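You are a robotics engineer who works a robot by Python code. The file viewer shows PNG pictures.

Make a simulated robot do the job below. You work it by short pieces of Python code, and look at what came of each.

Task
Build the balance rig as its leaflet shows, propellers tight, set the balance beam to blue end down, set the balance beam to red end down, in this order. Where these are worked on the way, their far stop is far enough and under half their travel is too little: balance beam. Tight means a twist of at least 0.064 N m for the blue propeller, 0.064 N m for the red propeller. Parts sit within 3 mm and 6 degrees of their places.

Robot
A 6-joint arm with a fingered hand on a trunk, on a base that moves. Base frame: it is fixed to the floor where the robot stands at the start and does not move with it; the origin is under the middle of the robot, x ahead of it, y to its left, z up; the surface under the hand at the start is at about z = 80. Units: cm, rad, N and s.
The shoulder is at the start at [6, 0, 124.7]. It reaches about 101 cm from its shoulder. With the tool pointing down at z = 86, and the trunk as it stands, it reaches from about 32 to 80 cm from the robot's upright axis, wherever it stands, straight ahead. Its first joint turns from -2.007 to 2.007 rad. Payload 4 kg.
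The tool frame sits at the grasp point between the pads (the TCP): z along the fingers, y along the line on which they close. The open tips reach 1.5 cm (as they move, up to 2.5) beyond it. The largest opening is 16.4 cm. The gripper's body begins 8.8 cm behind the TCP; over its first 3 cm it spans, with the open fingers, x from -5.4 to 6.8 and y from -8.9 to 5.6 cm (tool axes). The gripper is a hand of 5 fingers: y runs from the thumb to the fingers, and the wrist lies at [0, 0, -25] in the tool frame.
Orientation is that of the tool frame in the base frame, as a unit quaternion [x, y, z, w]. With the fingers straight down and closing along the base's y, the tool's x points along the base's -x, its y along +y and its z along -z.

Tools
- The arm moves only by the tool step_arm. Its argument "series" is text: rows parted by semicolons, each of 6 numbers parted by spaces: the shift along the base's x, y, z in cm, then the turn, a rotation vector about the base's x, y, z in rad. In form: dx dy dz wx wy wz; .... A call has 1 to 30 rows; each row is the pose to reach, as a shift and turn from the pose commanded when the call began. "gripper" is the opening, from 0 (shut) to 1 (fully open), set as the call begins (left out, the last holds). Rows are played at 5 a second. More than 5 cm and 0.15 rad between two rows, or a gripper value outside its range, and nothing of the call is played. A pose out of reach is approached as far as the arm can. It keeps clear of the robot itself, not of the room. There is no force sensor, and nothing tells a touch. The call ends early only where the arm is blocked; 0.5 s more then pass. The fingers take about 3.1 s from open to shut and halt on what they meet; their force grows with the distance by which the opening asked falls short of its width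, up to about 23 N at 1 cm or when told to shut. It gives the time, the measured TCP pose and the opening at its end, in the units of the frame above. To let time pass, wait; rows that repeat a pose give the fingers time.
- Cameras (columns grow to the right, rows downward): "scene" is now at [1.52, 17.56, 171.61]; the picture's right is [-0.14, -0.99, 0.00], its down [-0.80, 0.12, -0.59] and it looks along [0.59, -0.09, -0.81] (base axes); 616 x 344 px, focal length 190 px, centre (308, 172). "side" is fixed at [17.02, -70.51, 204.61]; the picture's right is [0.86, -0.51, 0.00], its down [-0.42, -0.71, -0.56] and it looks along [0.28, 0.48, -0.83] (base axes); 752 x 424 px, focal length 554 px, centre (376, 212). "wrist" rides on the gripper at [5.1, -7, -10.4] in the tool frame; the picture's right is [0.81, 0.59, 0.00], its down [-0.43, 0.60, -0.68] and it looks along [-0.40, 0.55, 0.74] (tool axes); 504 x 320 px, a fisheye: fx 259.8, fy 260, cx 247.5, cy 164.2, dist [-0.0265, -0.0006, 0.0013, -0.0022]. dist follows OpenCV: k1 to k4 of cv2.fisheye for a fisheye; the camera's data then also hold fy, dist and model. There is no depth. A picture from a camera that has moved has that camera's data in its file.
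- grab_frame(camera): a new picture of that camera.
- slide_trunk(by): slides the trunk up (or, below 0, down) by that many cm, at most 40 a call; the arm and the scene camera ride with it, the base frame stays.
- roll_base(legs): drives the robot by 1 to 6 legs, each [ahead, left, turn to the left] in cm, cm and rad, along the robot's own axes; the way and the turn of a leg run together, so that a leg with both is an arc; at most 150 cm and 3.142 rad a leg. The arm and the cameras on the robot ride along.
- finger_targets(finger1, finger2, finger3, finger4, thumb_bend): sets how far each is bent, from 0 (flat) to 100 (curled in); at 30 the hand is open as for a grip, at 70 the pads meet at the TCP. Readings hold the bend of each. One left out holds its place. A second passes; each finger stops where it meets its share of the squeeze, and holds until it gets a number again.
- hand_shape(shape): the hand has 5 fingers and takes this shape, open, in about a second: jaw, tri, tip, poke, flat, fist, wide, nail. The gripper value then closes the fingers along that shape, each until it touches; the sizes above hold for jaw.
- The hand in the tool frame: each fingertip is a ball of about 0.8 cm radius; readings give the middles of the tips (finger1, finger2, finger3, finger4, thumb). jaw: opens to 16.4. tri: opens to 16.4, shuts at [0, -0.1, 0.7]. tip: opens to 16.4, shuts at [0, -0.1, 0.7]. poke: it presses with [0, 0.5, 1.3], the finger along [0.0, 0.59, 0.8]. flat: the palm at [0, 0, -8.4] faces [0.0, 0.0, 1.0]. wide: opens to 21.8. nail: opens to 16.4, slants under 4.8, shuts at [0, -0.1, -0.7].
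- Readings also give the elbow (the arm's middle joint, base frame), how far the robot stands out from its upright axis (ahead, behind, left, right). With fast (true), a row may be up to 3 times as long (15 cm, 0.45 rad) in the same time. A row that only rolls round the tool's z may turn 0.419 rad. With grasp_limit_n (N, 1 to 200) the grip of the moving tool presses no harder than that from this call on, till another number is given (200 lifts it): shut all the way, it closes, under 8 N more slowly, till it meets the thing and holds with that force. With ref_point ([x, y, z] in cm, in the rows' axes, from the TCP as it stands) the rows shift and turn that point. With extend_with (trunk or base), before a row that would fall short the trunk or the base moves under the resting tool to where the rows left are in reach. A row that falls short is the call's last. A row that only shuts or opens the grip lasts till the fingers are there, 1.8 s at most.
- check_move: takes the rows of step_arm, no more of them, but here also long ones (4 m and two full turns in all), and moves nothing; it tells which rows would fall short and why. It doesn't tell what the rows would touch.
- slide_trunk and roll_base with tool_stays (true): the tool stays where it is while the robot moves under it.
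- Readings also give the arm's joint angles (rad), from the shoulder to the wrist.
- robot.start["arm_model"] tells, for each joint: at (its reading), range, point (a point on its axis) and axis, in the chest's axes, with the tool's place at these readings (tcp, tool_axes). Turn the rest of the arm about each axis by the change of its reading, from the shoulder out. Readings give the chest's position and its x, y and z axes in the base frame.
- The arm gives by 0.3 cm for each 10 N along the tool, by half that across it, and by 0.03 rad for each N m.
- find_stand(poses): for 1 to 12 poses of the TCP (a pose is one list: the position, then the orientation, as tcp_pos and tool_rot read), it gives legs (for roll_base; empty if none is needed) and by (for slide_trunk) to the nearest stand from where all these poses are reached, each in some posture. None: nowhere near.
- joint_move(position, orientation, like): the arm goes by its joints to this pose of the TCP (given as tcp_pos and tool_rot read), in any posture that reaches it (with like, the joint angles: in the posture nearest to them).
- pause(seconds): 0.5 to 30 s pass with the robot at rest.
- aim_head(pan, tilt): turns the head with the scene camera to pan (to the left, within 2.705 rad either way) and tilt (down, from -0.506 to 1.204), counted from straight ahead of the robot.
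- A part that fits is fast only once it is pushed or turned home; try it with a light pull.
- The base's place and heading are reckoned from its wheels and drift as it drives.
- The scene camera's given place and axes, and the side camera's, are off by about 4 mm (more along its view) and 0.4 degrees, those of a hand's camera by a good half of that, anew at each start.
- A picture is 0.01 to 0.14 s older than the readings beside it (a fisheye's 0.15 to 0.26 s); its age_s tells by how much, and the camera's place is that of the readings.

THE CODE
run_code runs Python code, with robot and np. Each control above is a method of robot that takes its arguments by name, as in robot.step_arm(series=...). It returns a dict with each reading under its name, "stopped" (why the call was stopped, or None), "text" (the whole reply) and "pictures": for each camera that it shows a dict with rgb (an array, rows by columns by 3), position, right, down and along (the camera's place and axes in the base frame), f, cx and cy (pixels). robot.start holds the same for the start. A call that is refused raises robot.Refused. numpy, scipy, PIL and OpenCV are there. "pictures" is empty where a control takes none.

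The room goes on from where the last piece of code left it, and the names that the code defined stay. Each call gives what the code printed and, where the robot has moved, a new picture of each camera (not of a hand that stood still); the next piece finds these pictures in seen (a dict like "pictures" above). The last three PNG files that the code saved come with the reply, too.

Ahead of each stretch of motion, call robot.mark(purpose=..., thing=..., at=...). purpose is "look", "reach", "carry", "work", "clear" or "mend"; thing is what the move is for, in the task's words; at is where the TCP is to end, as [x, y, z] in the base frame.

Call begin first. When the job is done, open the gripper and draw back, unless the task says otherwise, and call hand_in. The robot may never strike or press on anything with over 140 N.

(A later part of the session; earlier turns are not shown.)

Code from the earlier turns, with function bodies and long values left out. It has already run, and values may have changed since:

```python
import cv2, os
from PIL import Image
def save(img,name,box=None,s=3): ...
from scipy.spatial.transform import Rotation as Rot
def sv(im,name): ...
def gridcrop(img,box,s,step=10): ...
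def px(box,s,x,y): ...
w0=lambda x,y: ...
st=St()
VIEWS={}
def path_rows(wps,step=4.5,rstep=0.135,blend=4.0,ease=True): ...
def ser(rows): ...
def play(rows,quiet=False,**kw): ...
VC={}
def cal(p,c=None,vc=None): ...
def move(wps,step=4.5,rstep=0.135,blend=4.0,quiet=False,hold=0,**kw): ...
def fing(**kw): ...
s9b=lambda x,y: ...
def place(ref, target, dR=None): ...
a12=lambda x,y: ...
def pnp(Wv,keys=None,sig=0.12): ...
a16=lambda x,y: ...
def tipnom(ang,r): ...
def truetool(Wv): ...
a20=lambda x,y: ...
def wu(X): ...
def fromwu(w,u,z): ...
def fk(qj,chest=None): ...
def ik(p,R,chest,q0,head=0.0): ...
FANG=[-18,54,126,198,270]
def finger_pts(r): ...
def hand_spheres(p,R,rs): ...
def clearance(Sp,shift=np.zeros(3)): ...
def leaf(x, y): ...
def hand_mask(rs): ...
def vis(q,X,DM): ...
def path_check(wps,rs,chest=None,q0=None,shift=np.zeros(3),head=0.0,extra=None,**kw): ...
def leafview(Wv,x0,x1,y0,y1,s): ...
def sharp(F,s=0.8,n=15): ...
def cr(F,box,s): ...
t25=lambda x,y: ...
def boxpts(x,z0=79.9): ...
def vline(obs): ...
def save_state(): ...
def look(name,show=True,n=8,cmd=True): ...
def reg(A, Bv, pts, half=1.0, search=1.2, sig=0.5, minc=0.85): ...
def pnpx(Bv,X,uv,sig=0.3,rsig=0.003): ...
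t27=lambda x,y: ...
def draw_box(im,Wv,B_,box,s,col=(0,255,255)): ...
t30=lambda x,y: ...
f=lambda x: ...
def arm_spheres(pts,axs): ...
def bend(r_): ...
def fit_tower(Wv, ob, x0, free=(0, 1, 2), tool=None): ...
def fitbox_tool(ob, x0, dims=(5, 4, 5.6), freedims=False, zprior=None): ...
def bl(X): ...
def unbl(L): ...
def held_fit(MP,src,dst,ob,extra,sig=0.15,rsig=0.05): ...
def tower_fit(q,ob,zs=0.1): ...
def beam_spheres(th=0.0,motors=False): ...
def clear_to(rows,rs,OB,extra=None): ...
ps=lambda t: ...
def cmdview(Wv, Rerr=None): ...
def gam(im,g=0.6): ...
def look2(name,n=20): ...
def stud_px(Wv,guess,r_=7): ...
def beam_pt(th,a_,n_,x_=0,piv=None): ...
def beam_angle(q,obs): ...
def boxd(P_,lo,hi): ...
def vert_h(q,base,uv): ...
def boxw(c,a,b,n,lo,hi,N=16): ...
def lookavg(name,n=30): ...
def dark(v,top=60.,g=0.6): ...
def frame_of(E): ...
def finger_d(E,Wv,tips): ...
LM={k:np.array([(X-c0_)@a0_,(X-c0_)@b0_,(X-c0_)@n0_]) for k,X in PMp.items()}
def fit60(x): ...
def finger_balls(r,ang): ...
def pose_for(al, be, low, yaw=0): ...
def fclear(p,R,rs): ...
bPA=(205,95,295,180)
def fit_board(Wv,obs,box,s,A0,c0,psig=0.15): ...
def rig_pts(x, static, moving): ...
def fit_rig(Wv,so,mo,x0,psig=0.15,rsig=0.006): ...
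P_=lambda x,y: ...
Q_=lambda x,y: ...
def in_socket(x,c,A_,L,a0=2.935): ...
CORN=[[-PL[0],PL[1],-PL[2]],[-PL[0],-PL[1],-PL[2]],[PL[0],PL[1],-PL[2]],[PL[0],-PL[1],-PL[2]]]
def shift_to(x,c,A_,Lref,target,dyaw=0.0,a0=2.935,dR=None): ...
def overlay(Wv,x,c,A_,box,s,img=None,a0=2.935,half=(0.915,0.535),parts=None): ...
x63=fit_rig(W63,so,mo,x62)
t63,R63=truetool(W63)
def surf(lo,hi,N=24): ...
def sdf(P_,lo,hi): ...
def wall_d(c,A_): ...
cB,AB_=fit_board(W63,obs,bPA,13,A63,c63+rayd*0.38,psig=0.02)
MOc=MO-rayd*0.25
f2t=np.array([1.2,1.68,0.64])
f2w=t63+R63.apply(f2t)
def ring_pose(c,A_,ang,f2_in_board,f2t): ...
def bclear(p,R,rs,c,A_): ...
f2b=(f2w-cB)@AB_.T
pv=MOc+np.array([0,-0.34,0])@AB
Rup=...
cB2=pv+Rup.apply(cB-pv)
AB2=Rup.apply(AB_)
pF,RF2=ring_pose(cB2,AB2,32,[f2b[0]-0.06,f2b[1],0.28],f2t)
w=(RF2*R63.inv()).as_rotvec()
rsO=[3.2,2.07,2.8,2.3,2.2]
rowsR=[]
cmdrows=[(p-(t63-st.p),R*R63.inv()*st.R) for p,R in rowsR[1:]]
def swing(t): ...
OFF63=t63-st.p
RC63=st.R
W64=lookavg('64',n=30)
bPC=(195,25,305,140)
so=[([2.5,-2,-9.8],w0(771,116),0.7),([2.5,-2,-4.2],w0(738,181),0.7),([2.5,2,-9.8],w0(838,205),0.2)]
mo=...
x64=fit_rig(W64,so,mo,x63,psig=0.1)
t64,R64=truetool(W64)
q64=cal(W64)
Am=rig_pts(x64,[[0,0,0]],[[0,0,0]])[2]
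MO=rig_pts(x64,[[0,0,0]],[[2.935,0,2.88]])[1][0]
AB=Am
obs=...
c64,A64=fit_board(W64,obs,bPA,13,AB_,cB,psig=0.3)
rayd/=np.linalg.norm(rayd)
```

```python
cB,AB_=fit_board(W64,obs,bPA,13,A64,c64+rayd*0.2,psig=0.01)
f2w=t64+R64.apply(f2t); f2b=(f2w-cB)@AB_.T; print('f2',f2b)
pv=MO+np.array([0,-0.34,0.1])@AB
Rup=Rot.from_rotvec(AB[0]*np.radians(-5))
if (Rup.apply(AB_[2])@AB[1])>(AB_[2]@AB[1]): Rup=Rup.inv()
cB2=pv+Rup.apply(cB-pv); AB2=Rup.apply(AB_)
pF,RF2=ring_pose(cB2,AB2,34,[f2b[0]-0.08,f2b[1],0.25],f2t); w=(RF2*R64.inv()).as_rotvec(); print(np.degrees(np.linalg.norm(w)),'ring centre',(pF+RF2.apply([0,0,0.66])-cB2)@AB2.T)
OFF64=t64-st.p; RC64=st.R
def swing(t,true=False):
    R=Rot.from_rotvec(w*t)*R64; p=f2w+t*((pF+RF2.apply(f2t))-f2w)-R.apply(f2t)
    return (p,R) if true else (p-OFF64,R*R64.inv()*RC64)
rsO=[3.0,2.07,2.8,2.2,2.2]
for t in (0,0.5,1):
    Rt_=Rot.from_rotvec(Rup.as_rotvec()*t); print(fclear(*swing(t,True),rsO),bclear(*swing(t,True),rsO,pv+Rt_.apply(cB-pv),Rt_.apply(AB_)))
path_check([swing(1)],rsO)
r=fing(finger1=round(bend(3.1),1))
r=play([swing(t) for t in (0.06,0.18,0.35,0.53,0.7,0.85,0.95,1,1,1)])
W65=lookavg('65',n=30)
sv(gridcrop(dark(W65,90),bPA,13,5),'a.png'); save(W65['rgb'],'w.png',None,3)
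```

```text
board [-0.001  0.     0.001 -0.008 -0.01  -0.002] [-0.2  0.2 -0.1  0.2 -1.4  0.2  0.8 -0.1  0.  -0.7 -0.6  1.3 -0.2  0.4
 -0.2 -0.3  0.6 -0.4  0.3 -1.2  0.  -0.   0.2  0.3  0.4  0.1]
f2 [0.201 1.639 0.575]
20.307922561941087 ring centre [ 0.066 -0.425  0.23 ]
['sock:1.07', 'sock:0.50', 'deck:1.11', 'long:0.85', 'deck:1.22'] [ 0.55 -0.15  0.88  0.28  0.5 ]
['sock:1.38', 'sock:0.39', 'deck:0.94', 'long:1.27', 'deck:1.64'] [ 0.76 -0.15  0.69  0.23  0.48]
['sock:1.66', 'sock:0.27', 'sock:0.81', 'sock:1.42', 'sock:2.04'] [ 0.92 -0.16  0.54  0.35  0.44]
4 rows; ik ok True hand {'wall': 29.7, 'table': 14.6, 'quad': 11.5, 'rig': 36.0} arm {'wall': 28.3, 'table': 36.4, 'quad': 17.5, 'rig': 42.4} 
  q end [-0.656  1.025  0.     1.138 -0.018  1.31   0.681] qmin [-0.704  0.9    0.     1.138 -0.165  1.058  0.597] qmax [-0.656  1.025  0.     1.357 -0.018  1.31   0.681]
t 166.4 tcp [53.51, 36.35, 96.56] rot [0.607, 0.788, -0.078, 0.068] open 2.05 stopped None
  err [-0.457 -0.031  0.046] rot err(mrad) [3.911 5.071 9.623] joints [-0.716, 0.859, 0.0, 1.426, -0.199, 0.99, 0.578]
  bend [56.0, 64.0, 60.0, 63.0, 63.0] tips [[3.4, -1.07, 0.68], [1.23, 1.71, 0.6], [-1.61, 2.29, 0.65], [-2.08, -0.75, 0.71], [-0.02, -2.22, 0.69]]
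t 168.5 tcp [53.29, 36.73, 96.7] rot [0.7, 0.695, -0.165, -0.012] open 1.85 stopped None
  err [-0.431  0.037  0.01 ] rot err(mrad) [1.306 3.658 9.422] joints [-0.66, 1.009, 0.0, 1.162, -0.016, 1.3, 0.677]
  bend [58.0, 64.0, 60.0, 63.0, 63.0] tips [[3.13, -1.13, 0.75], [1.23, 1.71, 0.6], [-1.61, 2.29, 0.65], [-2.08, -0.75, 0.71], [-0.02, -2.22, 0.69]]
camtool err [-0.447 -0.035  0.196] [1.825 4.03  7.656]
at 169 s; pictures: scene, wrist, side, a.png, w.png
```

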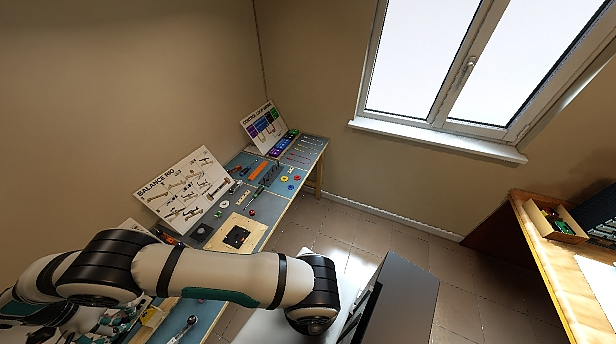

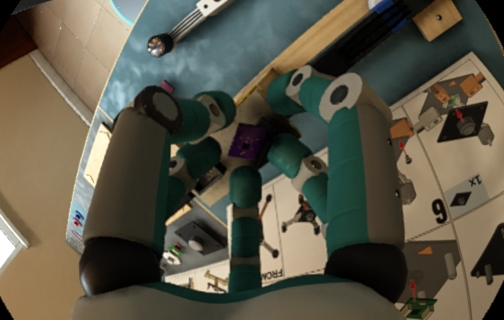

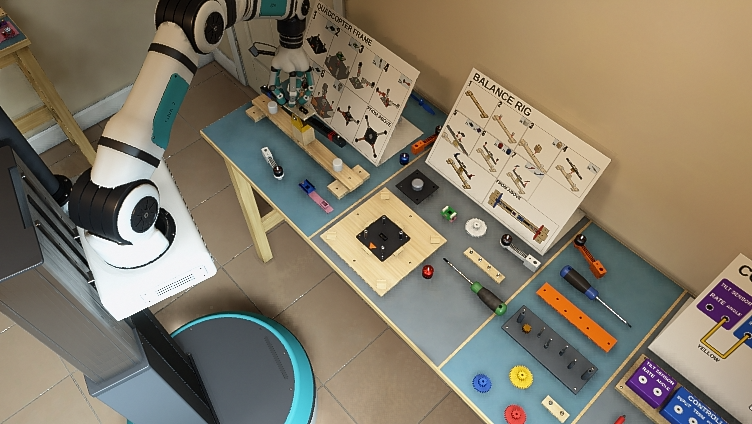

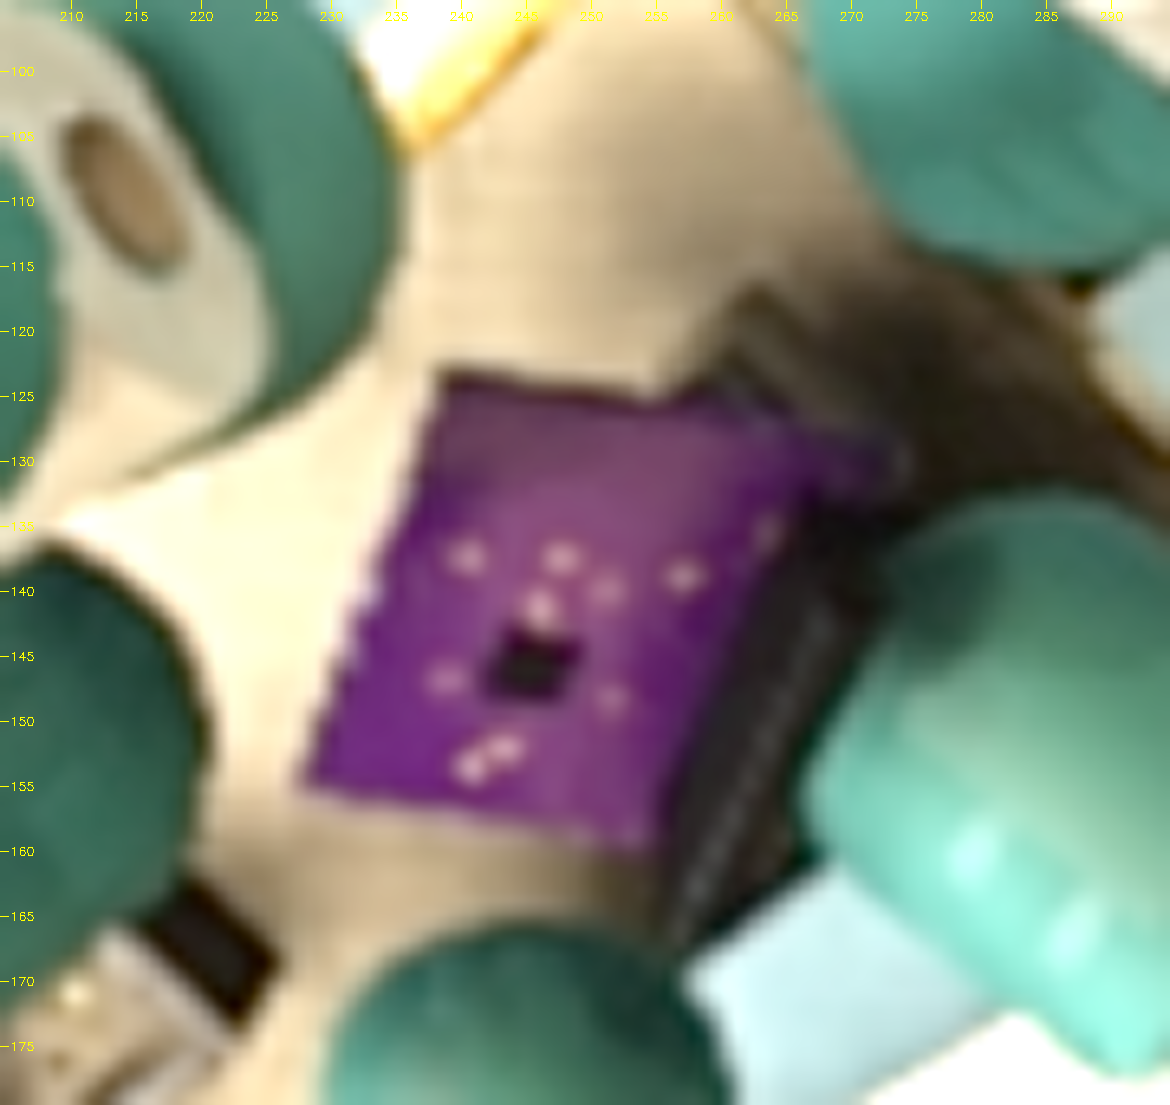

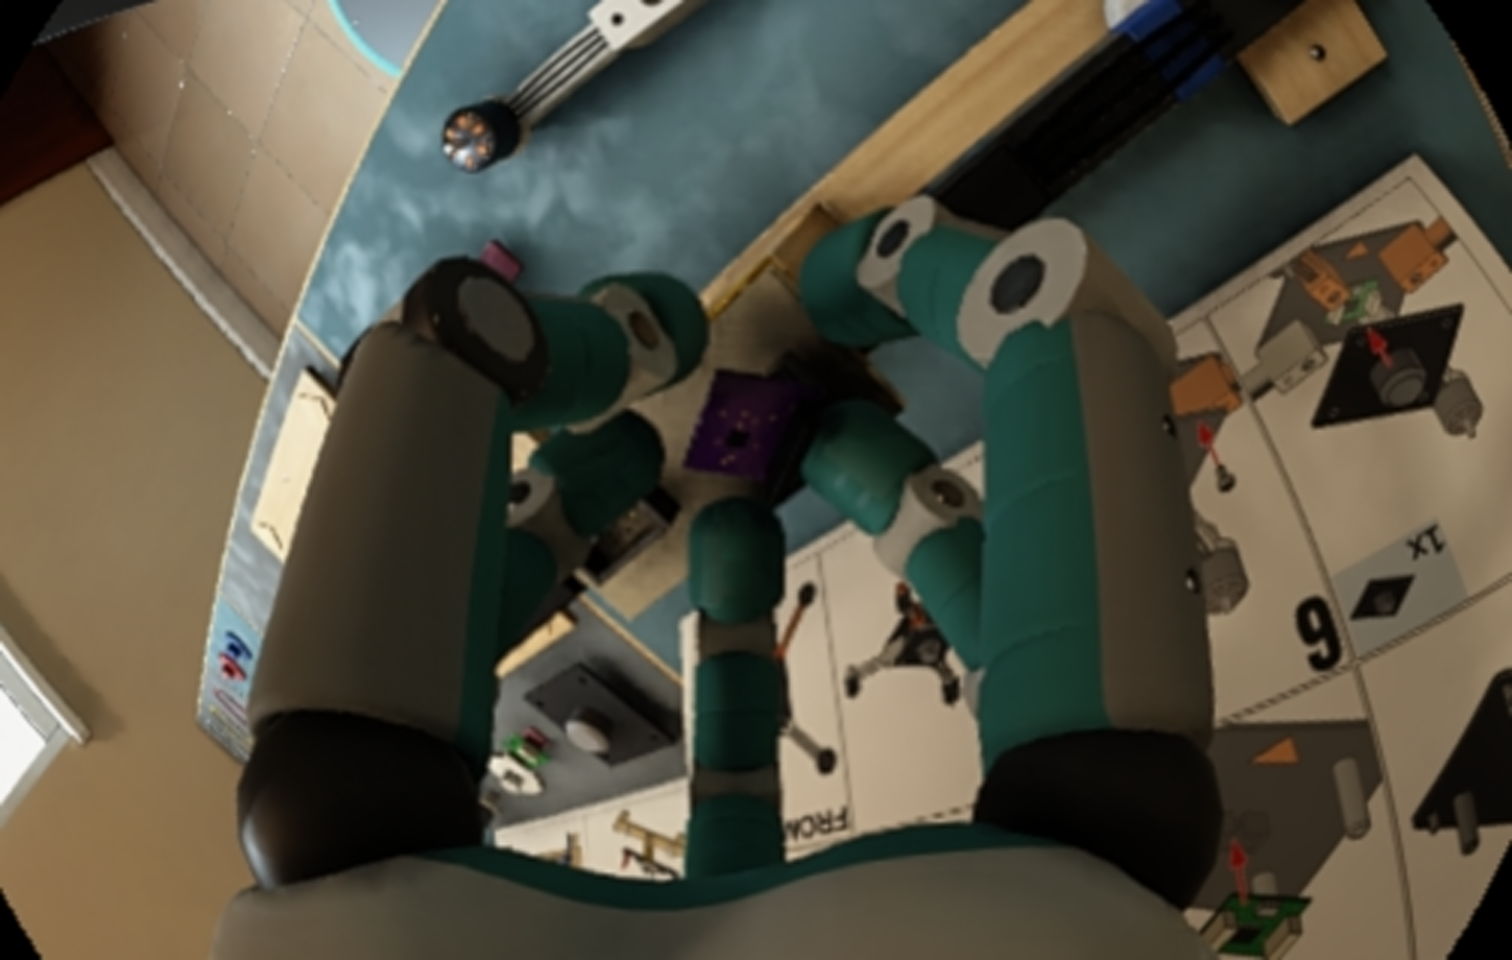

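```python
import inspect
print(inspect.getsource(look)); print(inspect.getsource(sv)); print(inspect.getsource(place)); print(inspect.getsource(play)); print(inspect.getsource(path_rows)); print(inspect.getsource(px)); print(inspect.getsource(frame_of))
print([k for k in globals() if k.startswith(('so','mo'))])
print(VC.keys())
obs65=[(LM['fr'],(295,793),1),(LM['fl'],(440,372),1),(LM['bl'],(915,450),0.7),(LM['chip'],(533,667),1),(LM['d1'],(467,557),1),(LM['d6'],(562,557),1),(LM['d2'],(607,590),1),(LM['d3'],(685,577),1),(LM['d9'],(770,530),1),(LM['d5'],(445,680),1),(LM['d4'],(612,697),1),(LM['d7'],(470,768),1),(LM['d8'],(503,748),1)]
cB3,AB3=fit_board(W65,obs65,bPA,13,AB2,cB2)
print(in_socket(x64,cB3,AB3,[[0,0,0]]+CORN))
_,M_,Am=rig_pts(x64,[[0,0,0]],[[2.935,0,2.88]])
print(AB3@Am.T, Rot.from_matrix((AB3@Am.T).T).as_euler('zxy',degrees=True))
Image.fromarray(overlay(W65,x64,cB3,AB3,bPA,13)).save('a.png')
Image.fromarray(cv2.resize(gam(W65['rgb'],0.5),None,fx=2.5,fy=2.5,interpolation=cv2.INTER_CUBIC)).save('b.png')
```

```text
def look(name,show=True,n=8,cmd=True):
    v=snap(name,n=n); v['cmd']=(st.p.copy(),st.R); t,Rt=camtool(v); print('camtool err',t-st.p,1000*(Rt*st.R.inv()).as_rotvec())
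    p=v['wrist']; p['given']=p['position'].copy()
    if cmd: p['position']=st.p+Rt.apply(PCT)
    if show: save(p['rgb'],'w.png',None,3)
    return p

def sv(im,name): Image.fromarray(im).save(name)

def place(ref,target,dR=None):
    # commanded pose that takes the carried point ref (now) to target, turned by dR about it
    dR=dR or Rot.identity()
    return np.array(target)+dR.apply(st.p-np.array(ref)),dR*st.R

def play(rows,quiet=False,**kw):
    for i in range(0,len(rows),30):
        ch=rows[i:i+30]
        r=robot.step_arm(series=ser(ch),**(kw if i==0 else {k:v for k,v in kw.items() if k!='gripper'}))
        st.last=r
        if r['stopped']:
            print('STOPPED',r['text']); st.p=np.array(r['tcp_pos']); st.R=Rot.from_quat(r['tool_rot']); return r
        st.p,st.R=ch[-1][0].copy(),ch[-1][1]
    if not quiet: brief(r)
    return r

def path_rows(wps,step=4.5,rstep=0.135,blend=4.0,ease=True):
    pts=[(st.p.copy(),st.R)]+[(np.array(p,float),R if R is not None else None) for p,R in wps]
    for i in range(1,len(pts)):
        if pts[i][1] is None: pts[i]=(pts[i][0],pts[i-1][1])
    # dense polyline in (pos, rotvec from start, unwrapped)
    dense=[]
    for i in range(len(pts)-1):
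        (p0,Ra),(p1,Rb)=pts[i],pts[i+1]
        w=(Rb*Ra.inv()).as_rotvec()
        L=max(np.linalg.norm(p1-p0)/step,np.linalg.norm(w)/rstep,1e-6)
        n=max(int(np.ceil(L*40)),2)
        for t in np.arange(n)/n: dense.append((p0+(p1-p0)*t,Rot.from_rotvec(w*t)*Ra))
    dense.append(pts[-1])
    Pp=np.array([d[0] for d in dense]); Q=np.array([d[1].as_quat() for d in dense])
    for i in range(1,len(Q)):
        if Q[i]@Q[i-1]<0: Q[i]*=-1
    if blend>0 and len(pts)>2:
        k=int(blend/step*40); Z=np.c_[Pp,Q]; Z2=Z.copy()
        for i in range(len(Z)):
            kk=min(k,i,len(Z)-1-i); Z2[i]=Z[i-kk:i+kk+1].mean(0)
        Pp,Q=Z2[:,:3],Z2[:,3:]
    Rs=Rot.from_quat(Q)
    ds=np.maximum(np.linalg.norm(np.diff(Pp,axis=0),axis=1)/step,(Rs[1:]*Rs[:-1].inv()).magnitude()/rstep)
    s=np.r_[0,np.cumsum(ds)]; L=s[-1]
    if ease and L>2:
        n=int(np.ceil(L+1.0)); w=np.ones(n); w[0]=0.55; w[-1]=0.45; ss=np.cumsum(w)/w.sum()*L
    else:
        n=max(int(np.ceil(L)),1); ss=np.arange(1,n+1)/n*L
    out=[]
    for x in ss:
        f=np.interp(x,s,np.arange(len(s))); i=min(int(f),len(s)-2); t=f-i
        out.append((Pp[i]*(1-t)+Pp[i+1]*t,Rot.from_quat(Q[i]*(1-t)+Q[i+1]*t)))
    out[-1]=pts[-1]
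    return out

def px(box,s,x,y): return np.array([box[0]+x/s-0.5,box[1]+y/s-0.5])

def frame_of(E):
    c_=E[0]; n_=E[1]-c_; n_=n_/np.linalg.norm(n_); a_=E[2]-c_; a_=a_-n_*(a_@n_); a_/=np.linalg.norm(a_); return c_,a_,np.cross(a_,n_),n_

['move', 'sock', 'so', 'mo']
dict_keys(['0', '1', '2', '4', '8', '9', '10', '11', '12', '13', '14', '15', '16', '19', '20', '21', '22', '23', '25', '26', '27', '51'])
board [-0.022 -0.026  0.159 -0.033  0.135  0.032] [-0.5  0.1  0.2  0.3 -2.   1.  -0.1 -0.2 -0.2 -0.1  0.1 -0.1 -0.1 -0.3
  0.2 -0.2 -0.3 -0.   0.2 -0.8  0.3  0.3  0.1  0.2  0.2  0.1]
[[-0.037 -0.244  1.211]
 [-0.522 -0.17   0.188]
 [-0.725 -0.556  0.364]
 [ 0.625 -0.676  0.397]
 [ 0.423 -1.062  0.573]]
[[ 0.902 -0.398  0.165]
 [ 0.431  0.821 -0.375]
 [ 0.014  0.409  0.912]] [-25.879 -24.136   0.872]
at 169 s; pictures: a.png, b.png
```

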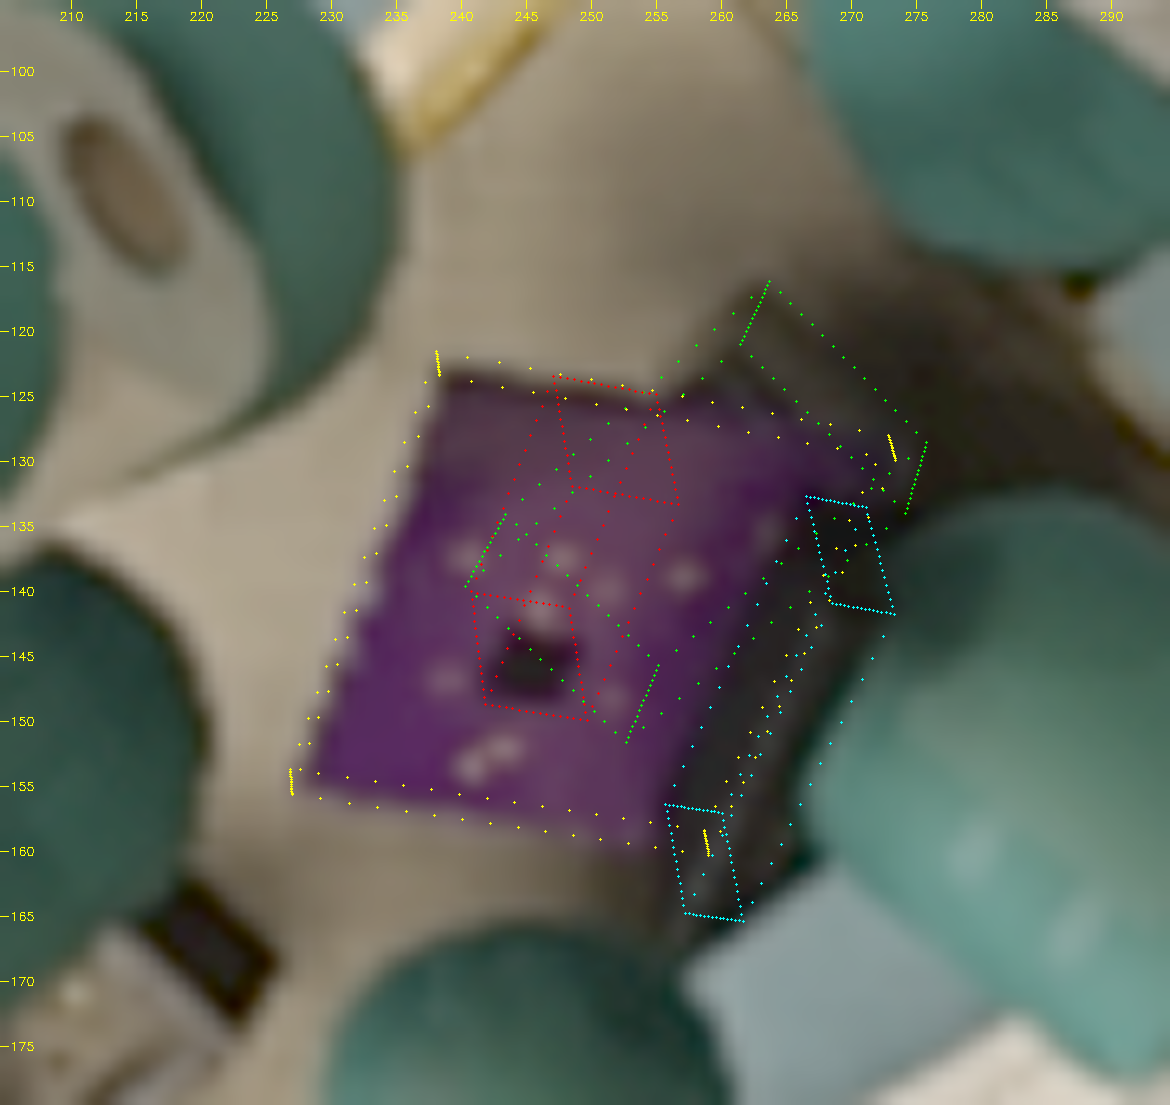

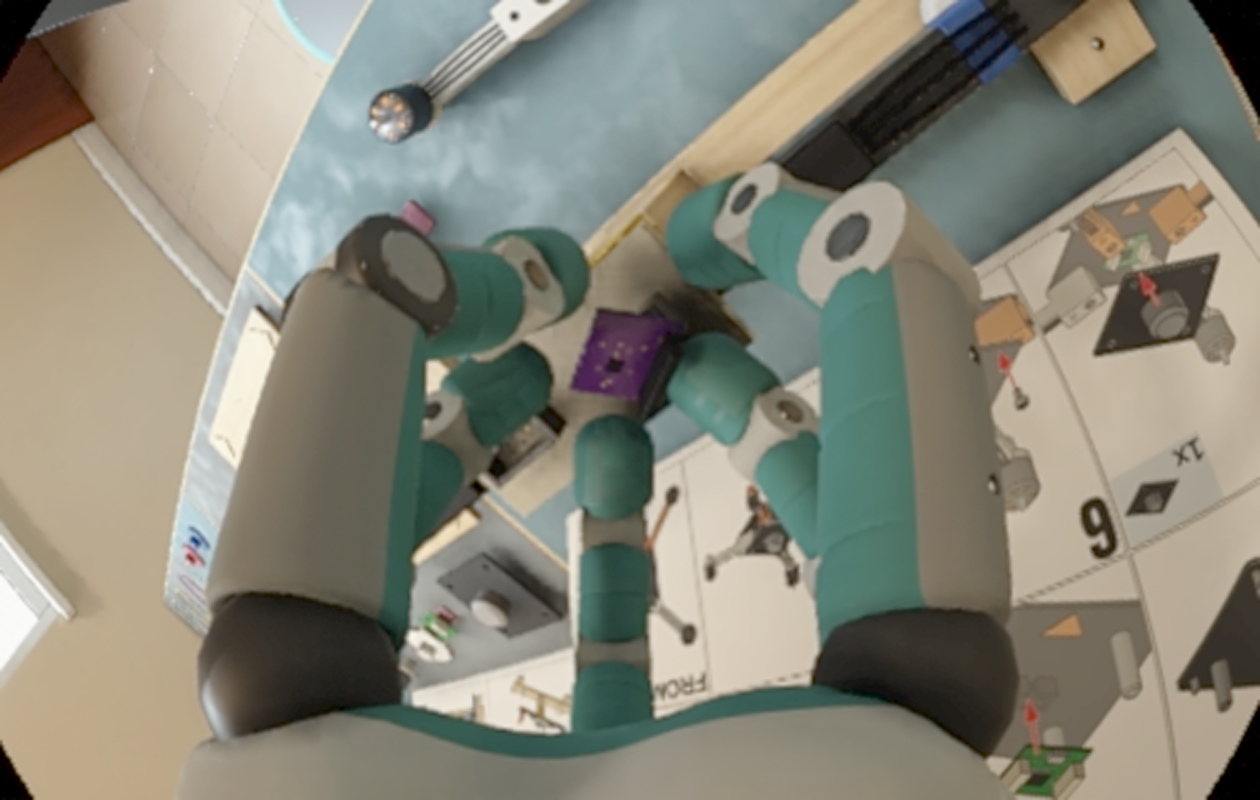

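```python
print(so); print(mo)
print(st.last['fingertips'], st.last['bend'])
tips=np.array(list(st.last['fingertips'].values())) if isinstance(st.last['fingertips'],dict) else np.array(st.last['fingertips'])
q=cal(W65); ray=cB3-q['position']; print('dist',np.linalg.norm(ray)); ray/=np.linalg.norm(ray)
for d in [0,0.15,0.3,0.45]:
    c=cB3+ray*d
    print(d,in_socket(x64,c,AB3,[[0,0,0]]+CORN).round(2).tolist())
    finger_d(np.array([c,c+AB3[2],c+AB3[0]]),W65,tips)
t_,R_=truetool(W65); print(R_.apply([0,0,1])@AB3.T, (t_+R_.apply([0,0,0.65])-cB3)@AB3.T, np.degrees(np.arctan2(*(R_.apply([1,0,0])@AB3.T)[[1,0]])))
```

```text
[([2.5, -2, -9.8], array([256.5  ,  38.167]), 0.7), ([2.5, -2, -4.2], array([245.5  ,  59.833]), 0.7), ([2.5, 2, -9.8], array([278.833,  67.833]), 0.2)]
[([4.7, -2.05, 1.65], array([262.167,  77.167]), 0.5), ([4.7, 2.05, 2.05], array([295.5  , 130.167]), 0.5), ([3.85, -0.535, 2.05], array([262.038, 107.423]), 1), ([2.02, -0.535, 2.05], array([236.654, 121.269]), 1), ([2.02, -0.535, 2.88], array([235.885, 129.269]), 0.7), ([3.19, -0.535, 2.05], array([252.808, 113.115]), 0.7), ([2.69, -0.535, 2.05], array([245.654, 116.423]), 0.7), ([17, 0, 1.45], array([448.833,  26.833]), 0.5)]
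[[3.13, -1.13, 0.75], [1.23, 1.71, 0.6], [-1.61, 2.29, 0.65], [-2.08, -0.75, 0.71], [-0.02, -2.22, 0.69]] [58.0, 64.0, 60.0, 63.0, 63.0]
dist 14.37254669352519
0 [[-0.04, -0.24, 1.21], [-0.52, -0.17, 0.19], [-0.72, -0.56, 0.36], [0.63, -0.68, 0.4], [0.42, -1.06, 0.57]]
f1 [ 3.27  0.64 -0.05] pcb 2.08 hdr 2.36 plug 2.63
f2 [0.06 1.73 0.36] pcb 0.84 hdr 0.78 plug 1.5
f3 [-2.56  0.5   0.26] pcb 1.4 hdr 1.65 plug 1.94
f4 [-1.12 -2.18 -0.19] pcb 1.2 hdr 2.88 plug 1.91
th [ 1.41 -2.11 -0.26] pcb 1.16 hdr 2.85 plug 1.93
0.15 [[-0.1, -0.22, 1.08], [-0.59, -0.14, 0.06], [-0.79, -0.53, 0.23], [0.56, -0.65, 0.27], [0.36, -1.04, 0.44]]
f1 [3.37 0.6  0.06] pcb 2.18 hdr 2.45 plug 2.72
f2 [0.15 1.69 0.47] pcb 0.85 hdr 0.74 plug 1.5
f3 [-2.47  0.45  0.37] pcb 1.33 hdr 1.56 plug 1.88
f4 [-1.02 -2.23 -0.08] pcb 1.25 hdr 2.91 plug 1.93
th [ 1.51 -2.16 -0.15] pcb 1.22 hdr 2.9 plug 2.01
0.3 [[-0.17, -0.19, 0.95], [-0.66, -0.12, -0.08], [-0.86, -0.5, 0.1], [0.49, -0.62, 0.13], [0.29, -1.01, 0.31]]
f1 [3.46 0.56 0.17] pcb 2.28 hdr 2.54 plug 2.82
f2 [0.24 1.65 0.58] pcb 0.89 hdr 0.7 plug 1.51
f3 [-2.38  0.41  0.48] pcb 1.28 hdr 1.48 plug 1.83
f4 [-0.93 -2.27  0.03] pcb 1.29 hdr 2.95 plug 1.96
th [ 1.6  -2.2  -0.04] pcb 1.28 hdr 2.96 plug 2.09
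0.45 [[-0.24, -0.17, 0.82], [-0.72, -0.09, -0.21], [-0.93, -0.48, -0.03], [0.42, -0.6, 0.0], [0.22, -0.98, 0.18]]
f1 [3.55 0.52 0.28] pcb 2.38 hdr 2.64 plug 2.92
f2 [0.34 1.61 0.7 ] pcb 0.94 hdr 0.66 plug 1.54
f3 [-2.28  0.37  0.6 ] pcb 1.24 hdr 1.4 plug 1.78
f4 [-0.84 -2.31  0.14] pcb 1.34 hdr 2.99 plug 2.01
th [ 1.69 -2.24  0.07] pcb 1.36 hdr 3.02 plug 2.18
[-0.04   0.123 -0.992] [ 0.099 -0.351  0.053] 36.870870702687526
at 169 s; pictures: none, as the robot has not moved
```

```python
cB3=cB3+ray*0.22
robot.mark(purpose='mend',thing='purple board',at=[float(v) for v in st.p])
dp=np.array([-0.18,0,0.05])@AB3
r=move([(st.p+dp,st.R)],quiet=True)
# radial distance of each tip at first touch
t_,R_=truetool(W65); t_=t_+dp
def touch_r(t_,R_,c,A_,rad=0.8,zt=0.66):
    out=[]
    for ang in FANG:
        e=np.array([np.cos(np.radians(ang)),np.sin(np.radians(ang)),0]) if abs(np.max(FANG))>7 else np.array([np.cos(ang),np.sin(ang),0])
        rs=np.arange(3.6,0.8,-0.01); L=(t_+R_.apply(rs[:,None]*e+[0,0,zt])-c)@A_.T
        d=np.minimum(boxd(L,[-1.19,-.98,-.16],[1.19,.98,0]),boxd(L,[-.92,.68,0],[.92,.95,.67]))
        i=np.argmax(d<rad); out.append(rs[i]); print(round(rs[i],2),L[i].round(2))
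    return np.array(out)
print(FANG)
rt=touch_r(t_,R_,cB3,AB3)
print([round(bend(x),1) for x in rt])
r=fing(finger1=bend(rt[0]+0.2),finger2=64.4,finger3=bend(rt[2]+0.18),finger4=bend(rt[3]+0.25),thumb_bend=bend(rt[4]+0.25))
W66=lookavg('66'); print(st.last['fingertips'])
cB4,AB4=cB3,AB3
sv(overlay(W66,x64,cB3,AB3,bPA,13),'a.png')
```

```text
[-18, 54, 126, 198, 270]
2.0 [1.95 0.24 0.26]
2.17 [0.02 1.74 0.52]
2.02 [-1.87  0.17  0.4 ]
1.66 [-0.9  -1.76  0.12]
1.72 [ 1.09 -1.77  0.04]
[64.2, 63.2, 64.1, 65.9, 65.6]
t 170.2 tcp [53.45, 36.48, 96.79] rot [0.7, 0.695, -0.164, -0.011] open 1.05 stopped None
  err [-0.394 -0.08   0.058] rot err(mrad) [1.282 0.869 9.73 ] joints [-0.658, 1.011, 0.0, 1.157, -0.017, 1.304, 0.674]
  bend [63.0, 64.0, 63.0, 64.0, 64.0] tips [[2.25, -0.73, 0.7], [1.23, 1.71, 0.6], [-1.29, 1.75, 0.59], [-1.93, -0.63, 0.69], [0.05, -1.98, 0.67]]
camtool err [-0.306  0.065  0.286] [1.3   2.032 8.117]
[[2.25, -0.73, 0.7], [1.23, 1.71, 0.6], [-1.29, 1.75, 0.59], [-1.93, -0.63, 0.69], [0.05, -1.98, 0.67]]
at 170 s; pictures: scene, wrist, side, a.png
```

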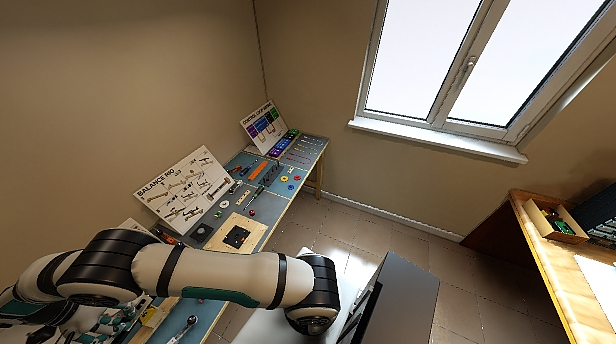

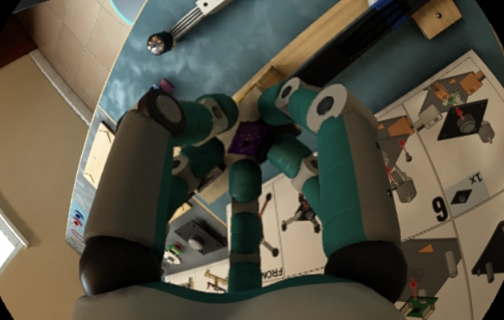

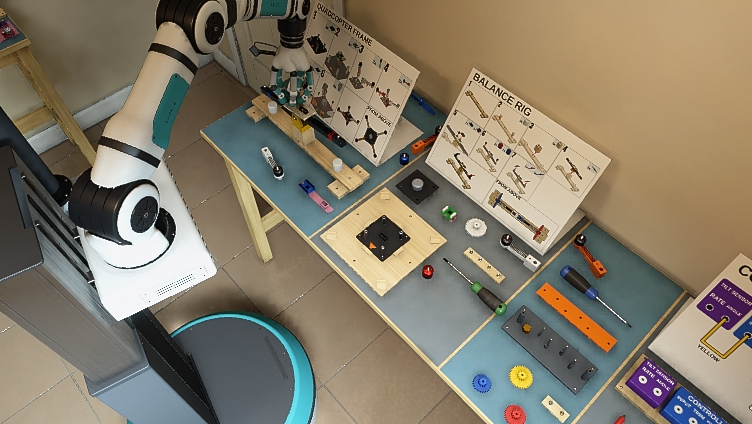

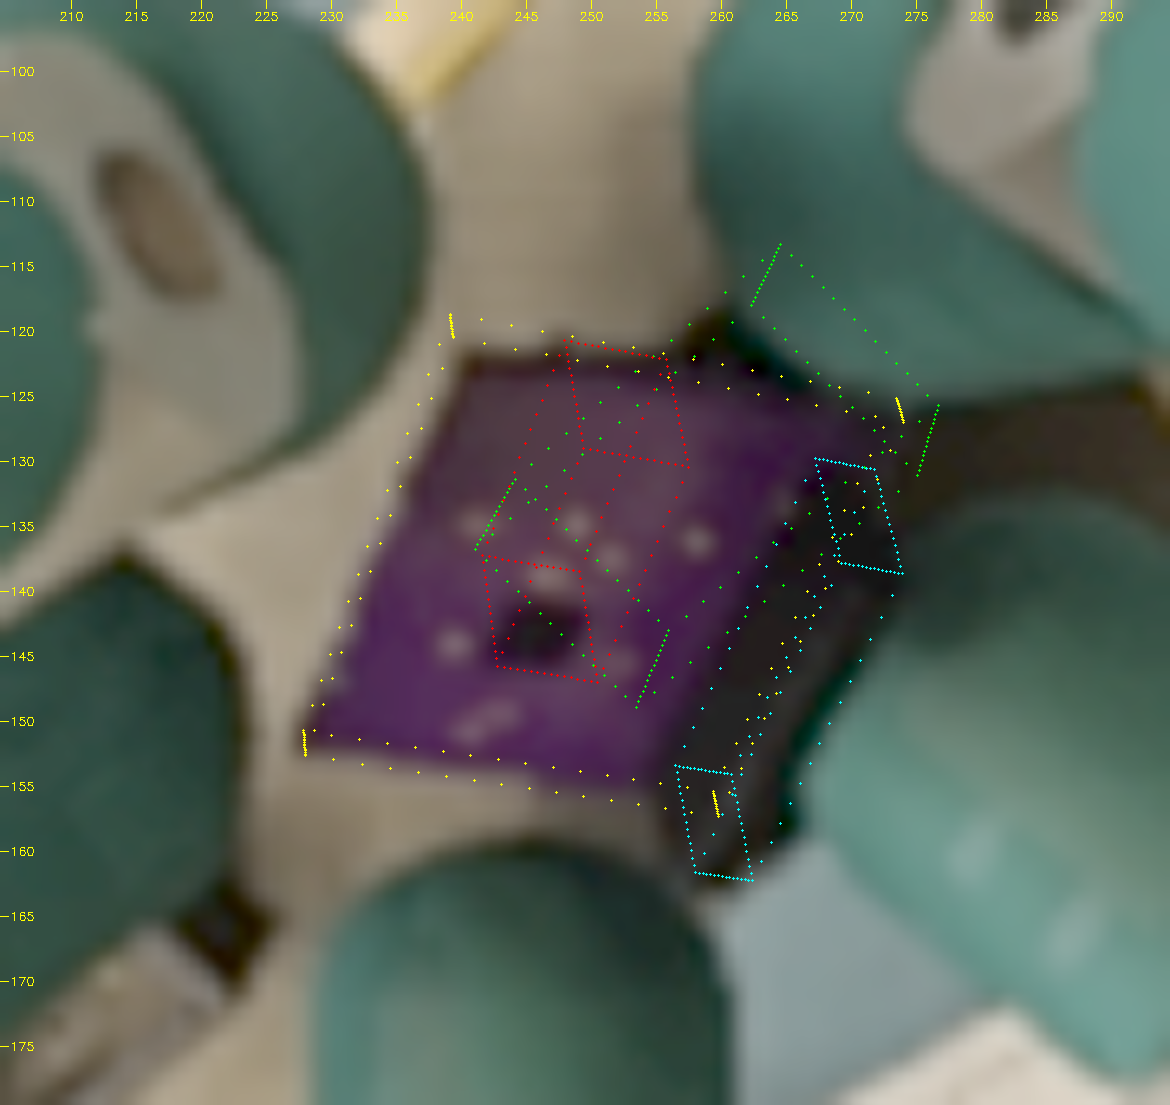

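```python
r=fing(finger1=67,finger2=67,finger3=66,finger4=68,thumb_bend=68)
W67=lookavg('67')
sv(overlay(W67,x64,cB3,AB3,bPA,13),'a.png'); sv(gridcrop(gam(W67['rgb'],0.45),bPA,13,5),'b.png')
```

```text
t 171.5 tcp [53.46, 36.46, 96.78] rot [0.7, 0.695, -0.164, -0.011] open 0.0 stopped None
  err [-0.384 -0.1    0.048] rot err(mrad) [1.282 0.869 9.73 ] joints [-0.658, 1.011, 0.0, 1.157, -0.017, 1.304, 0.674]
  bend [66.0, 63.0, 67.0, 67.0, 67.0] tips [[1.28, -0.6, 0.78], [1.21, 1.53, 0.95], [-0.87, 1.24, 0.59], [-1.25, -0.47, 0.69], [0.0, -0.8, 0.4]]
camtool err [-0.298  0.043  0.278] [1.076 2.107 8.063]
at 171 s; pictures: scene, wrist, side, a.png, b.png
```

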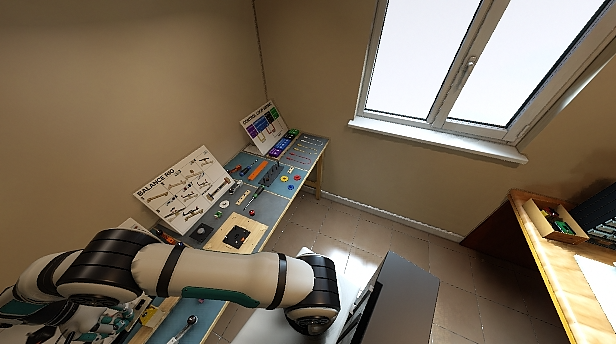

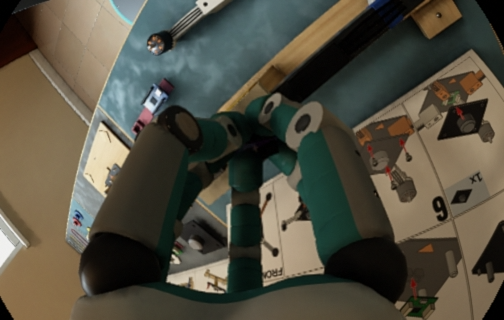

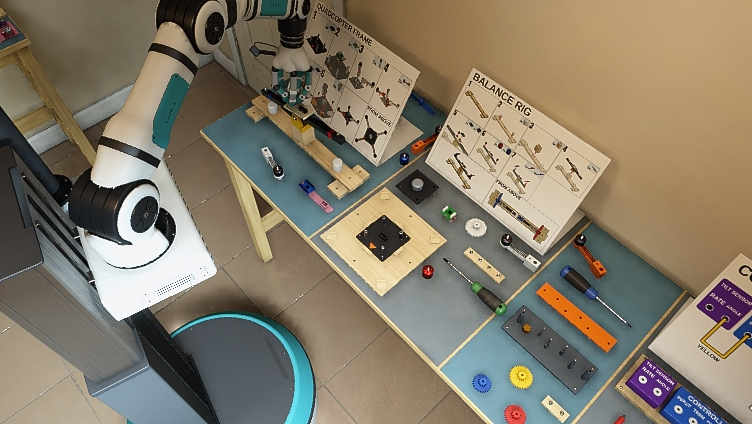

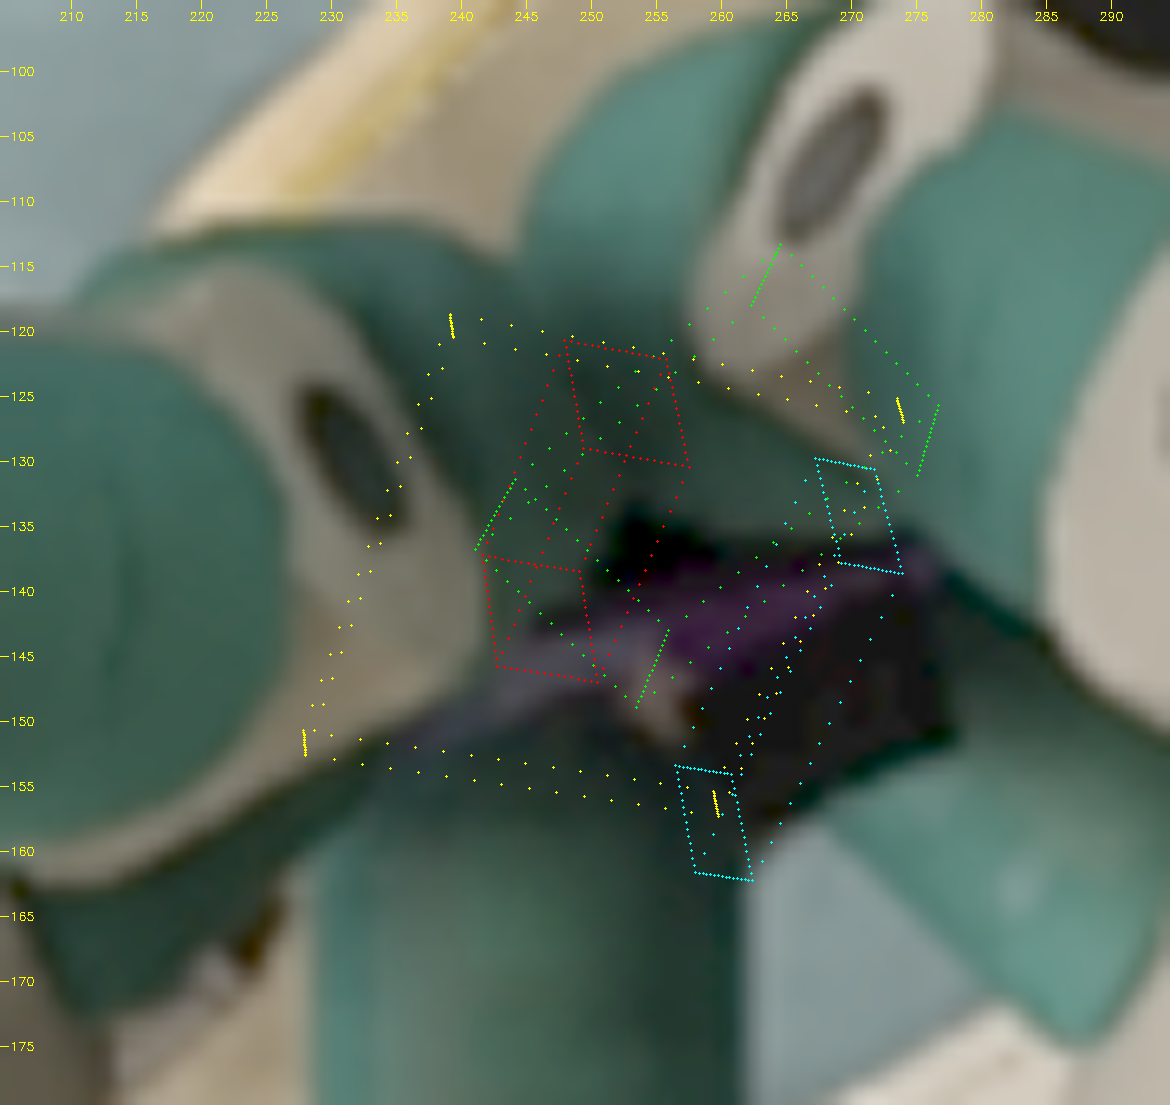

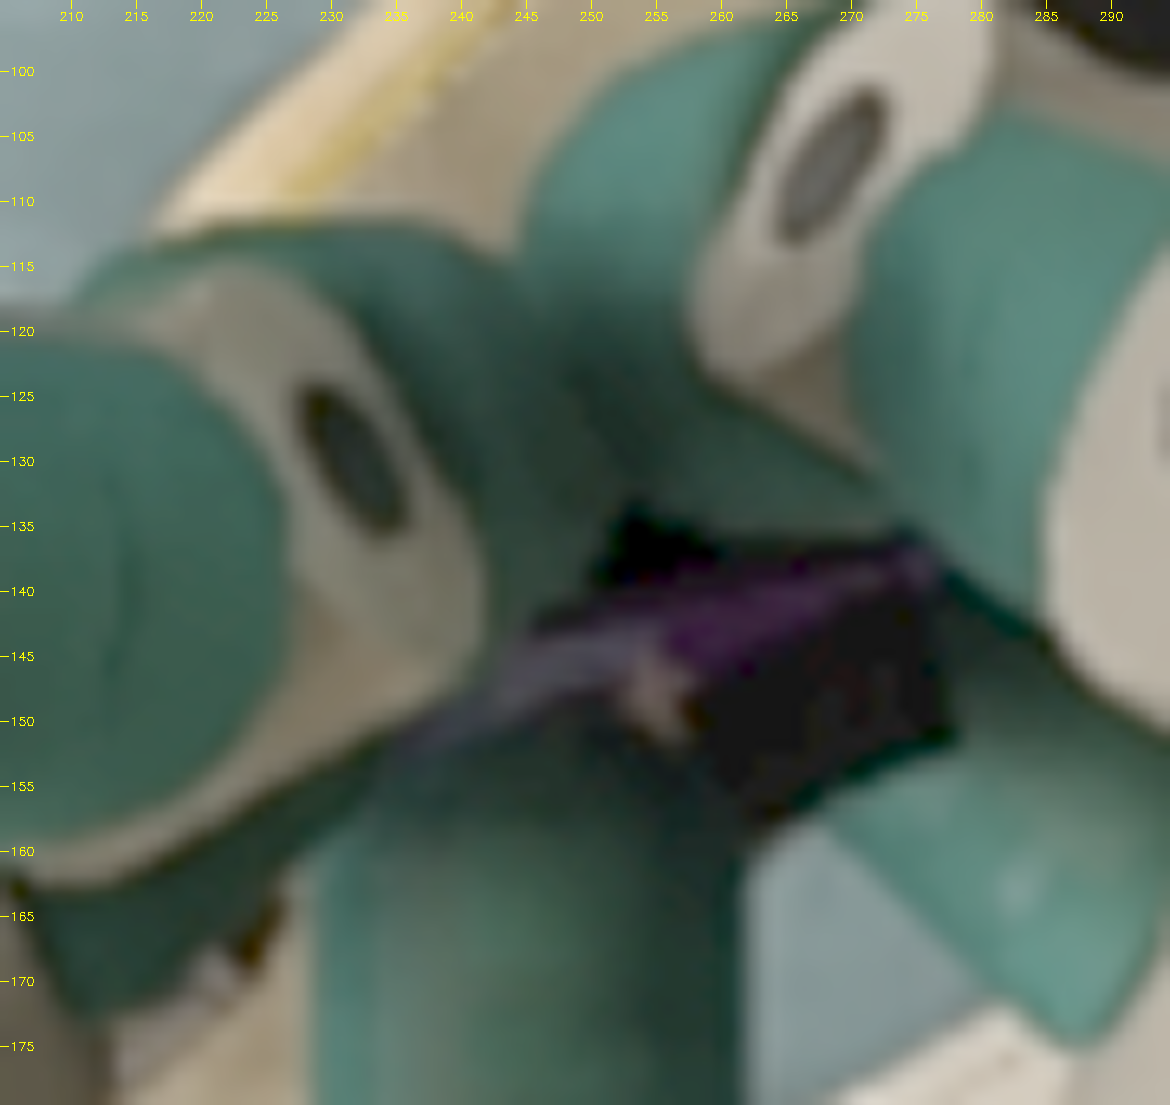

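```python
r=robot.pause(seconds=0.5) if False else None
W68=lookavg('68',40)
print(VIEWS['68'].keys() if isinstance(VIEWS['68'],dict) else None)
bQ=(218,118,292,176)
F=W68['F']; im=np.clip((F/110)**0.5*255,0,255).astype(np.uint8)
sv(gridcrop(im,bQ,17,5),'a.png')
sv(cv2.resize(gam(W68['rgb'],0.5),None,fx=2.5,fy=2.5,interpolation=cv2.INTER_CUBIC),'b.png')
S=np.mean([robot.grab_frame(camera='side')['pictures']['side']['rgb'].astype(float) for i in range(10)],0)
sv(gridcrop(gam(S.astype(np.uint8),0.6),(250,60,350,160),11,10),'c.png')
print(robot.grab_frame(camera='wrist')['text'][:900])
```

```text
camtool err [-0.298  0.043  0.278] [1.076 2.107 8.063]
dict_keys(['wrist', 'side', 'scene', 'r', 'cmd'])
taken
at 171 s; pictures: a.png, b.png, c.png
```

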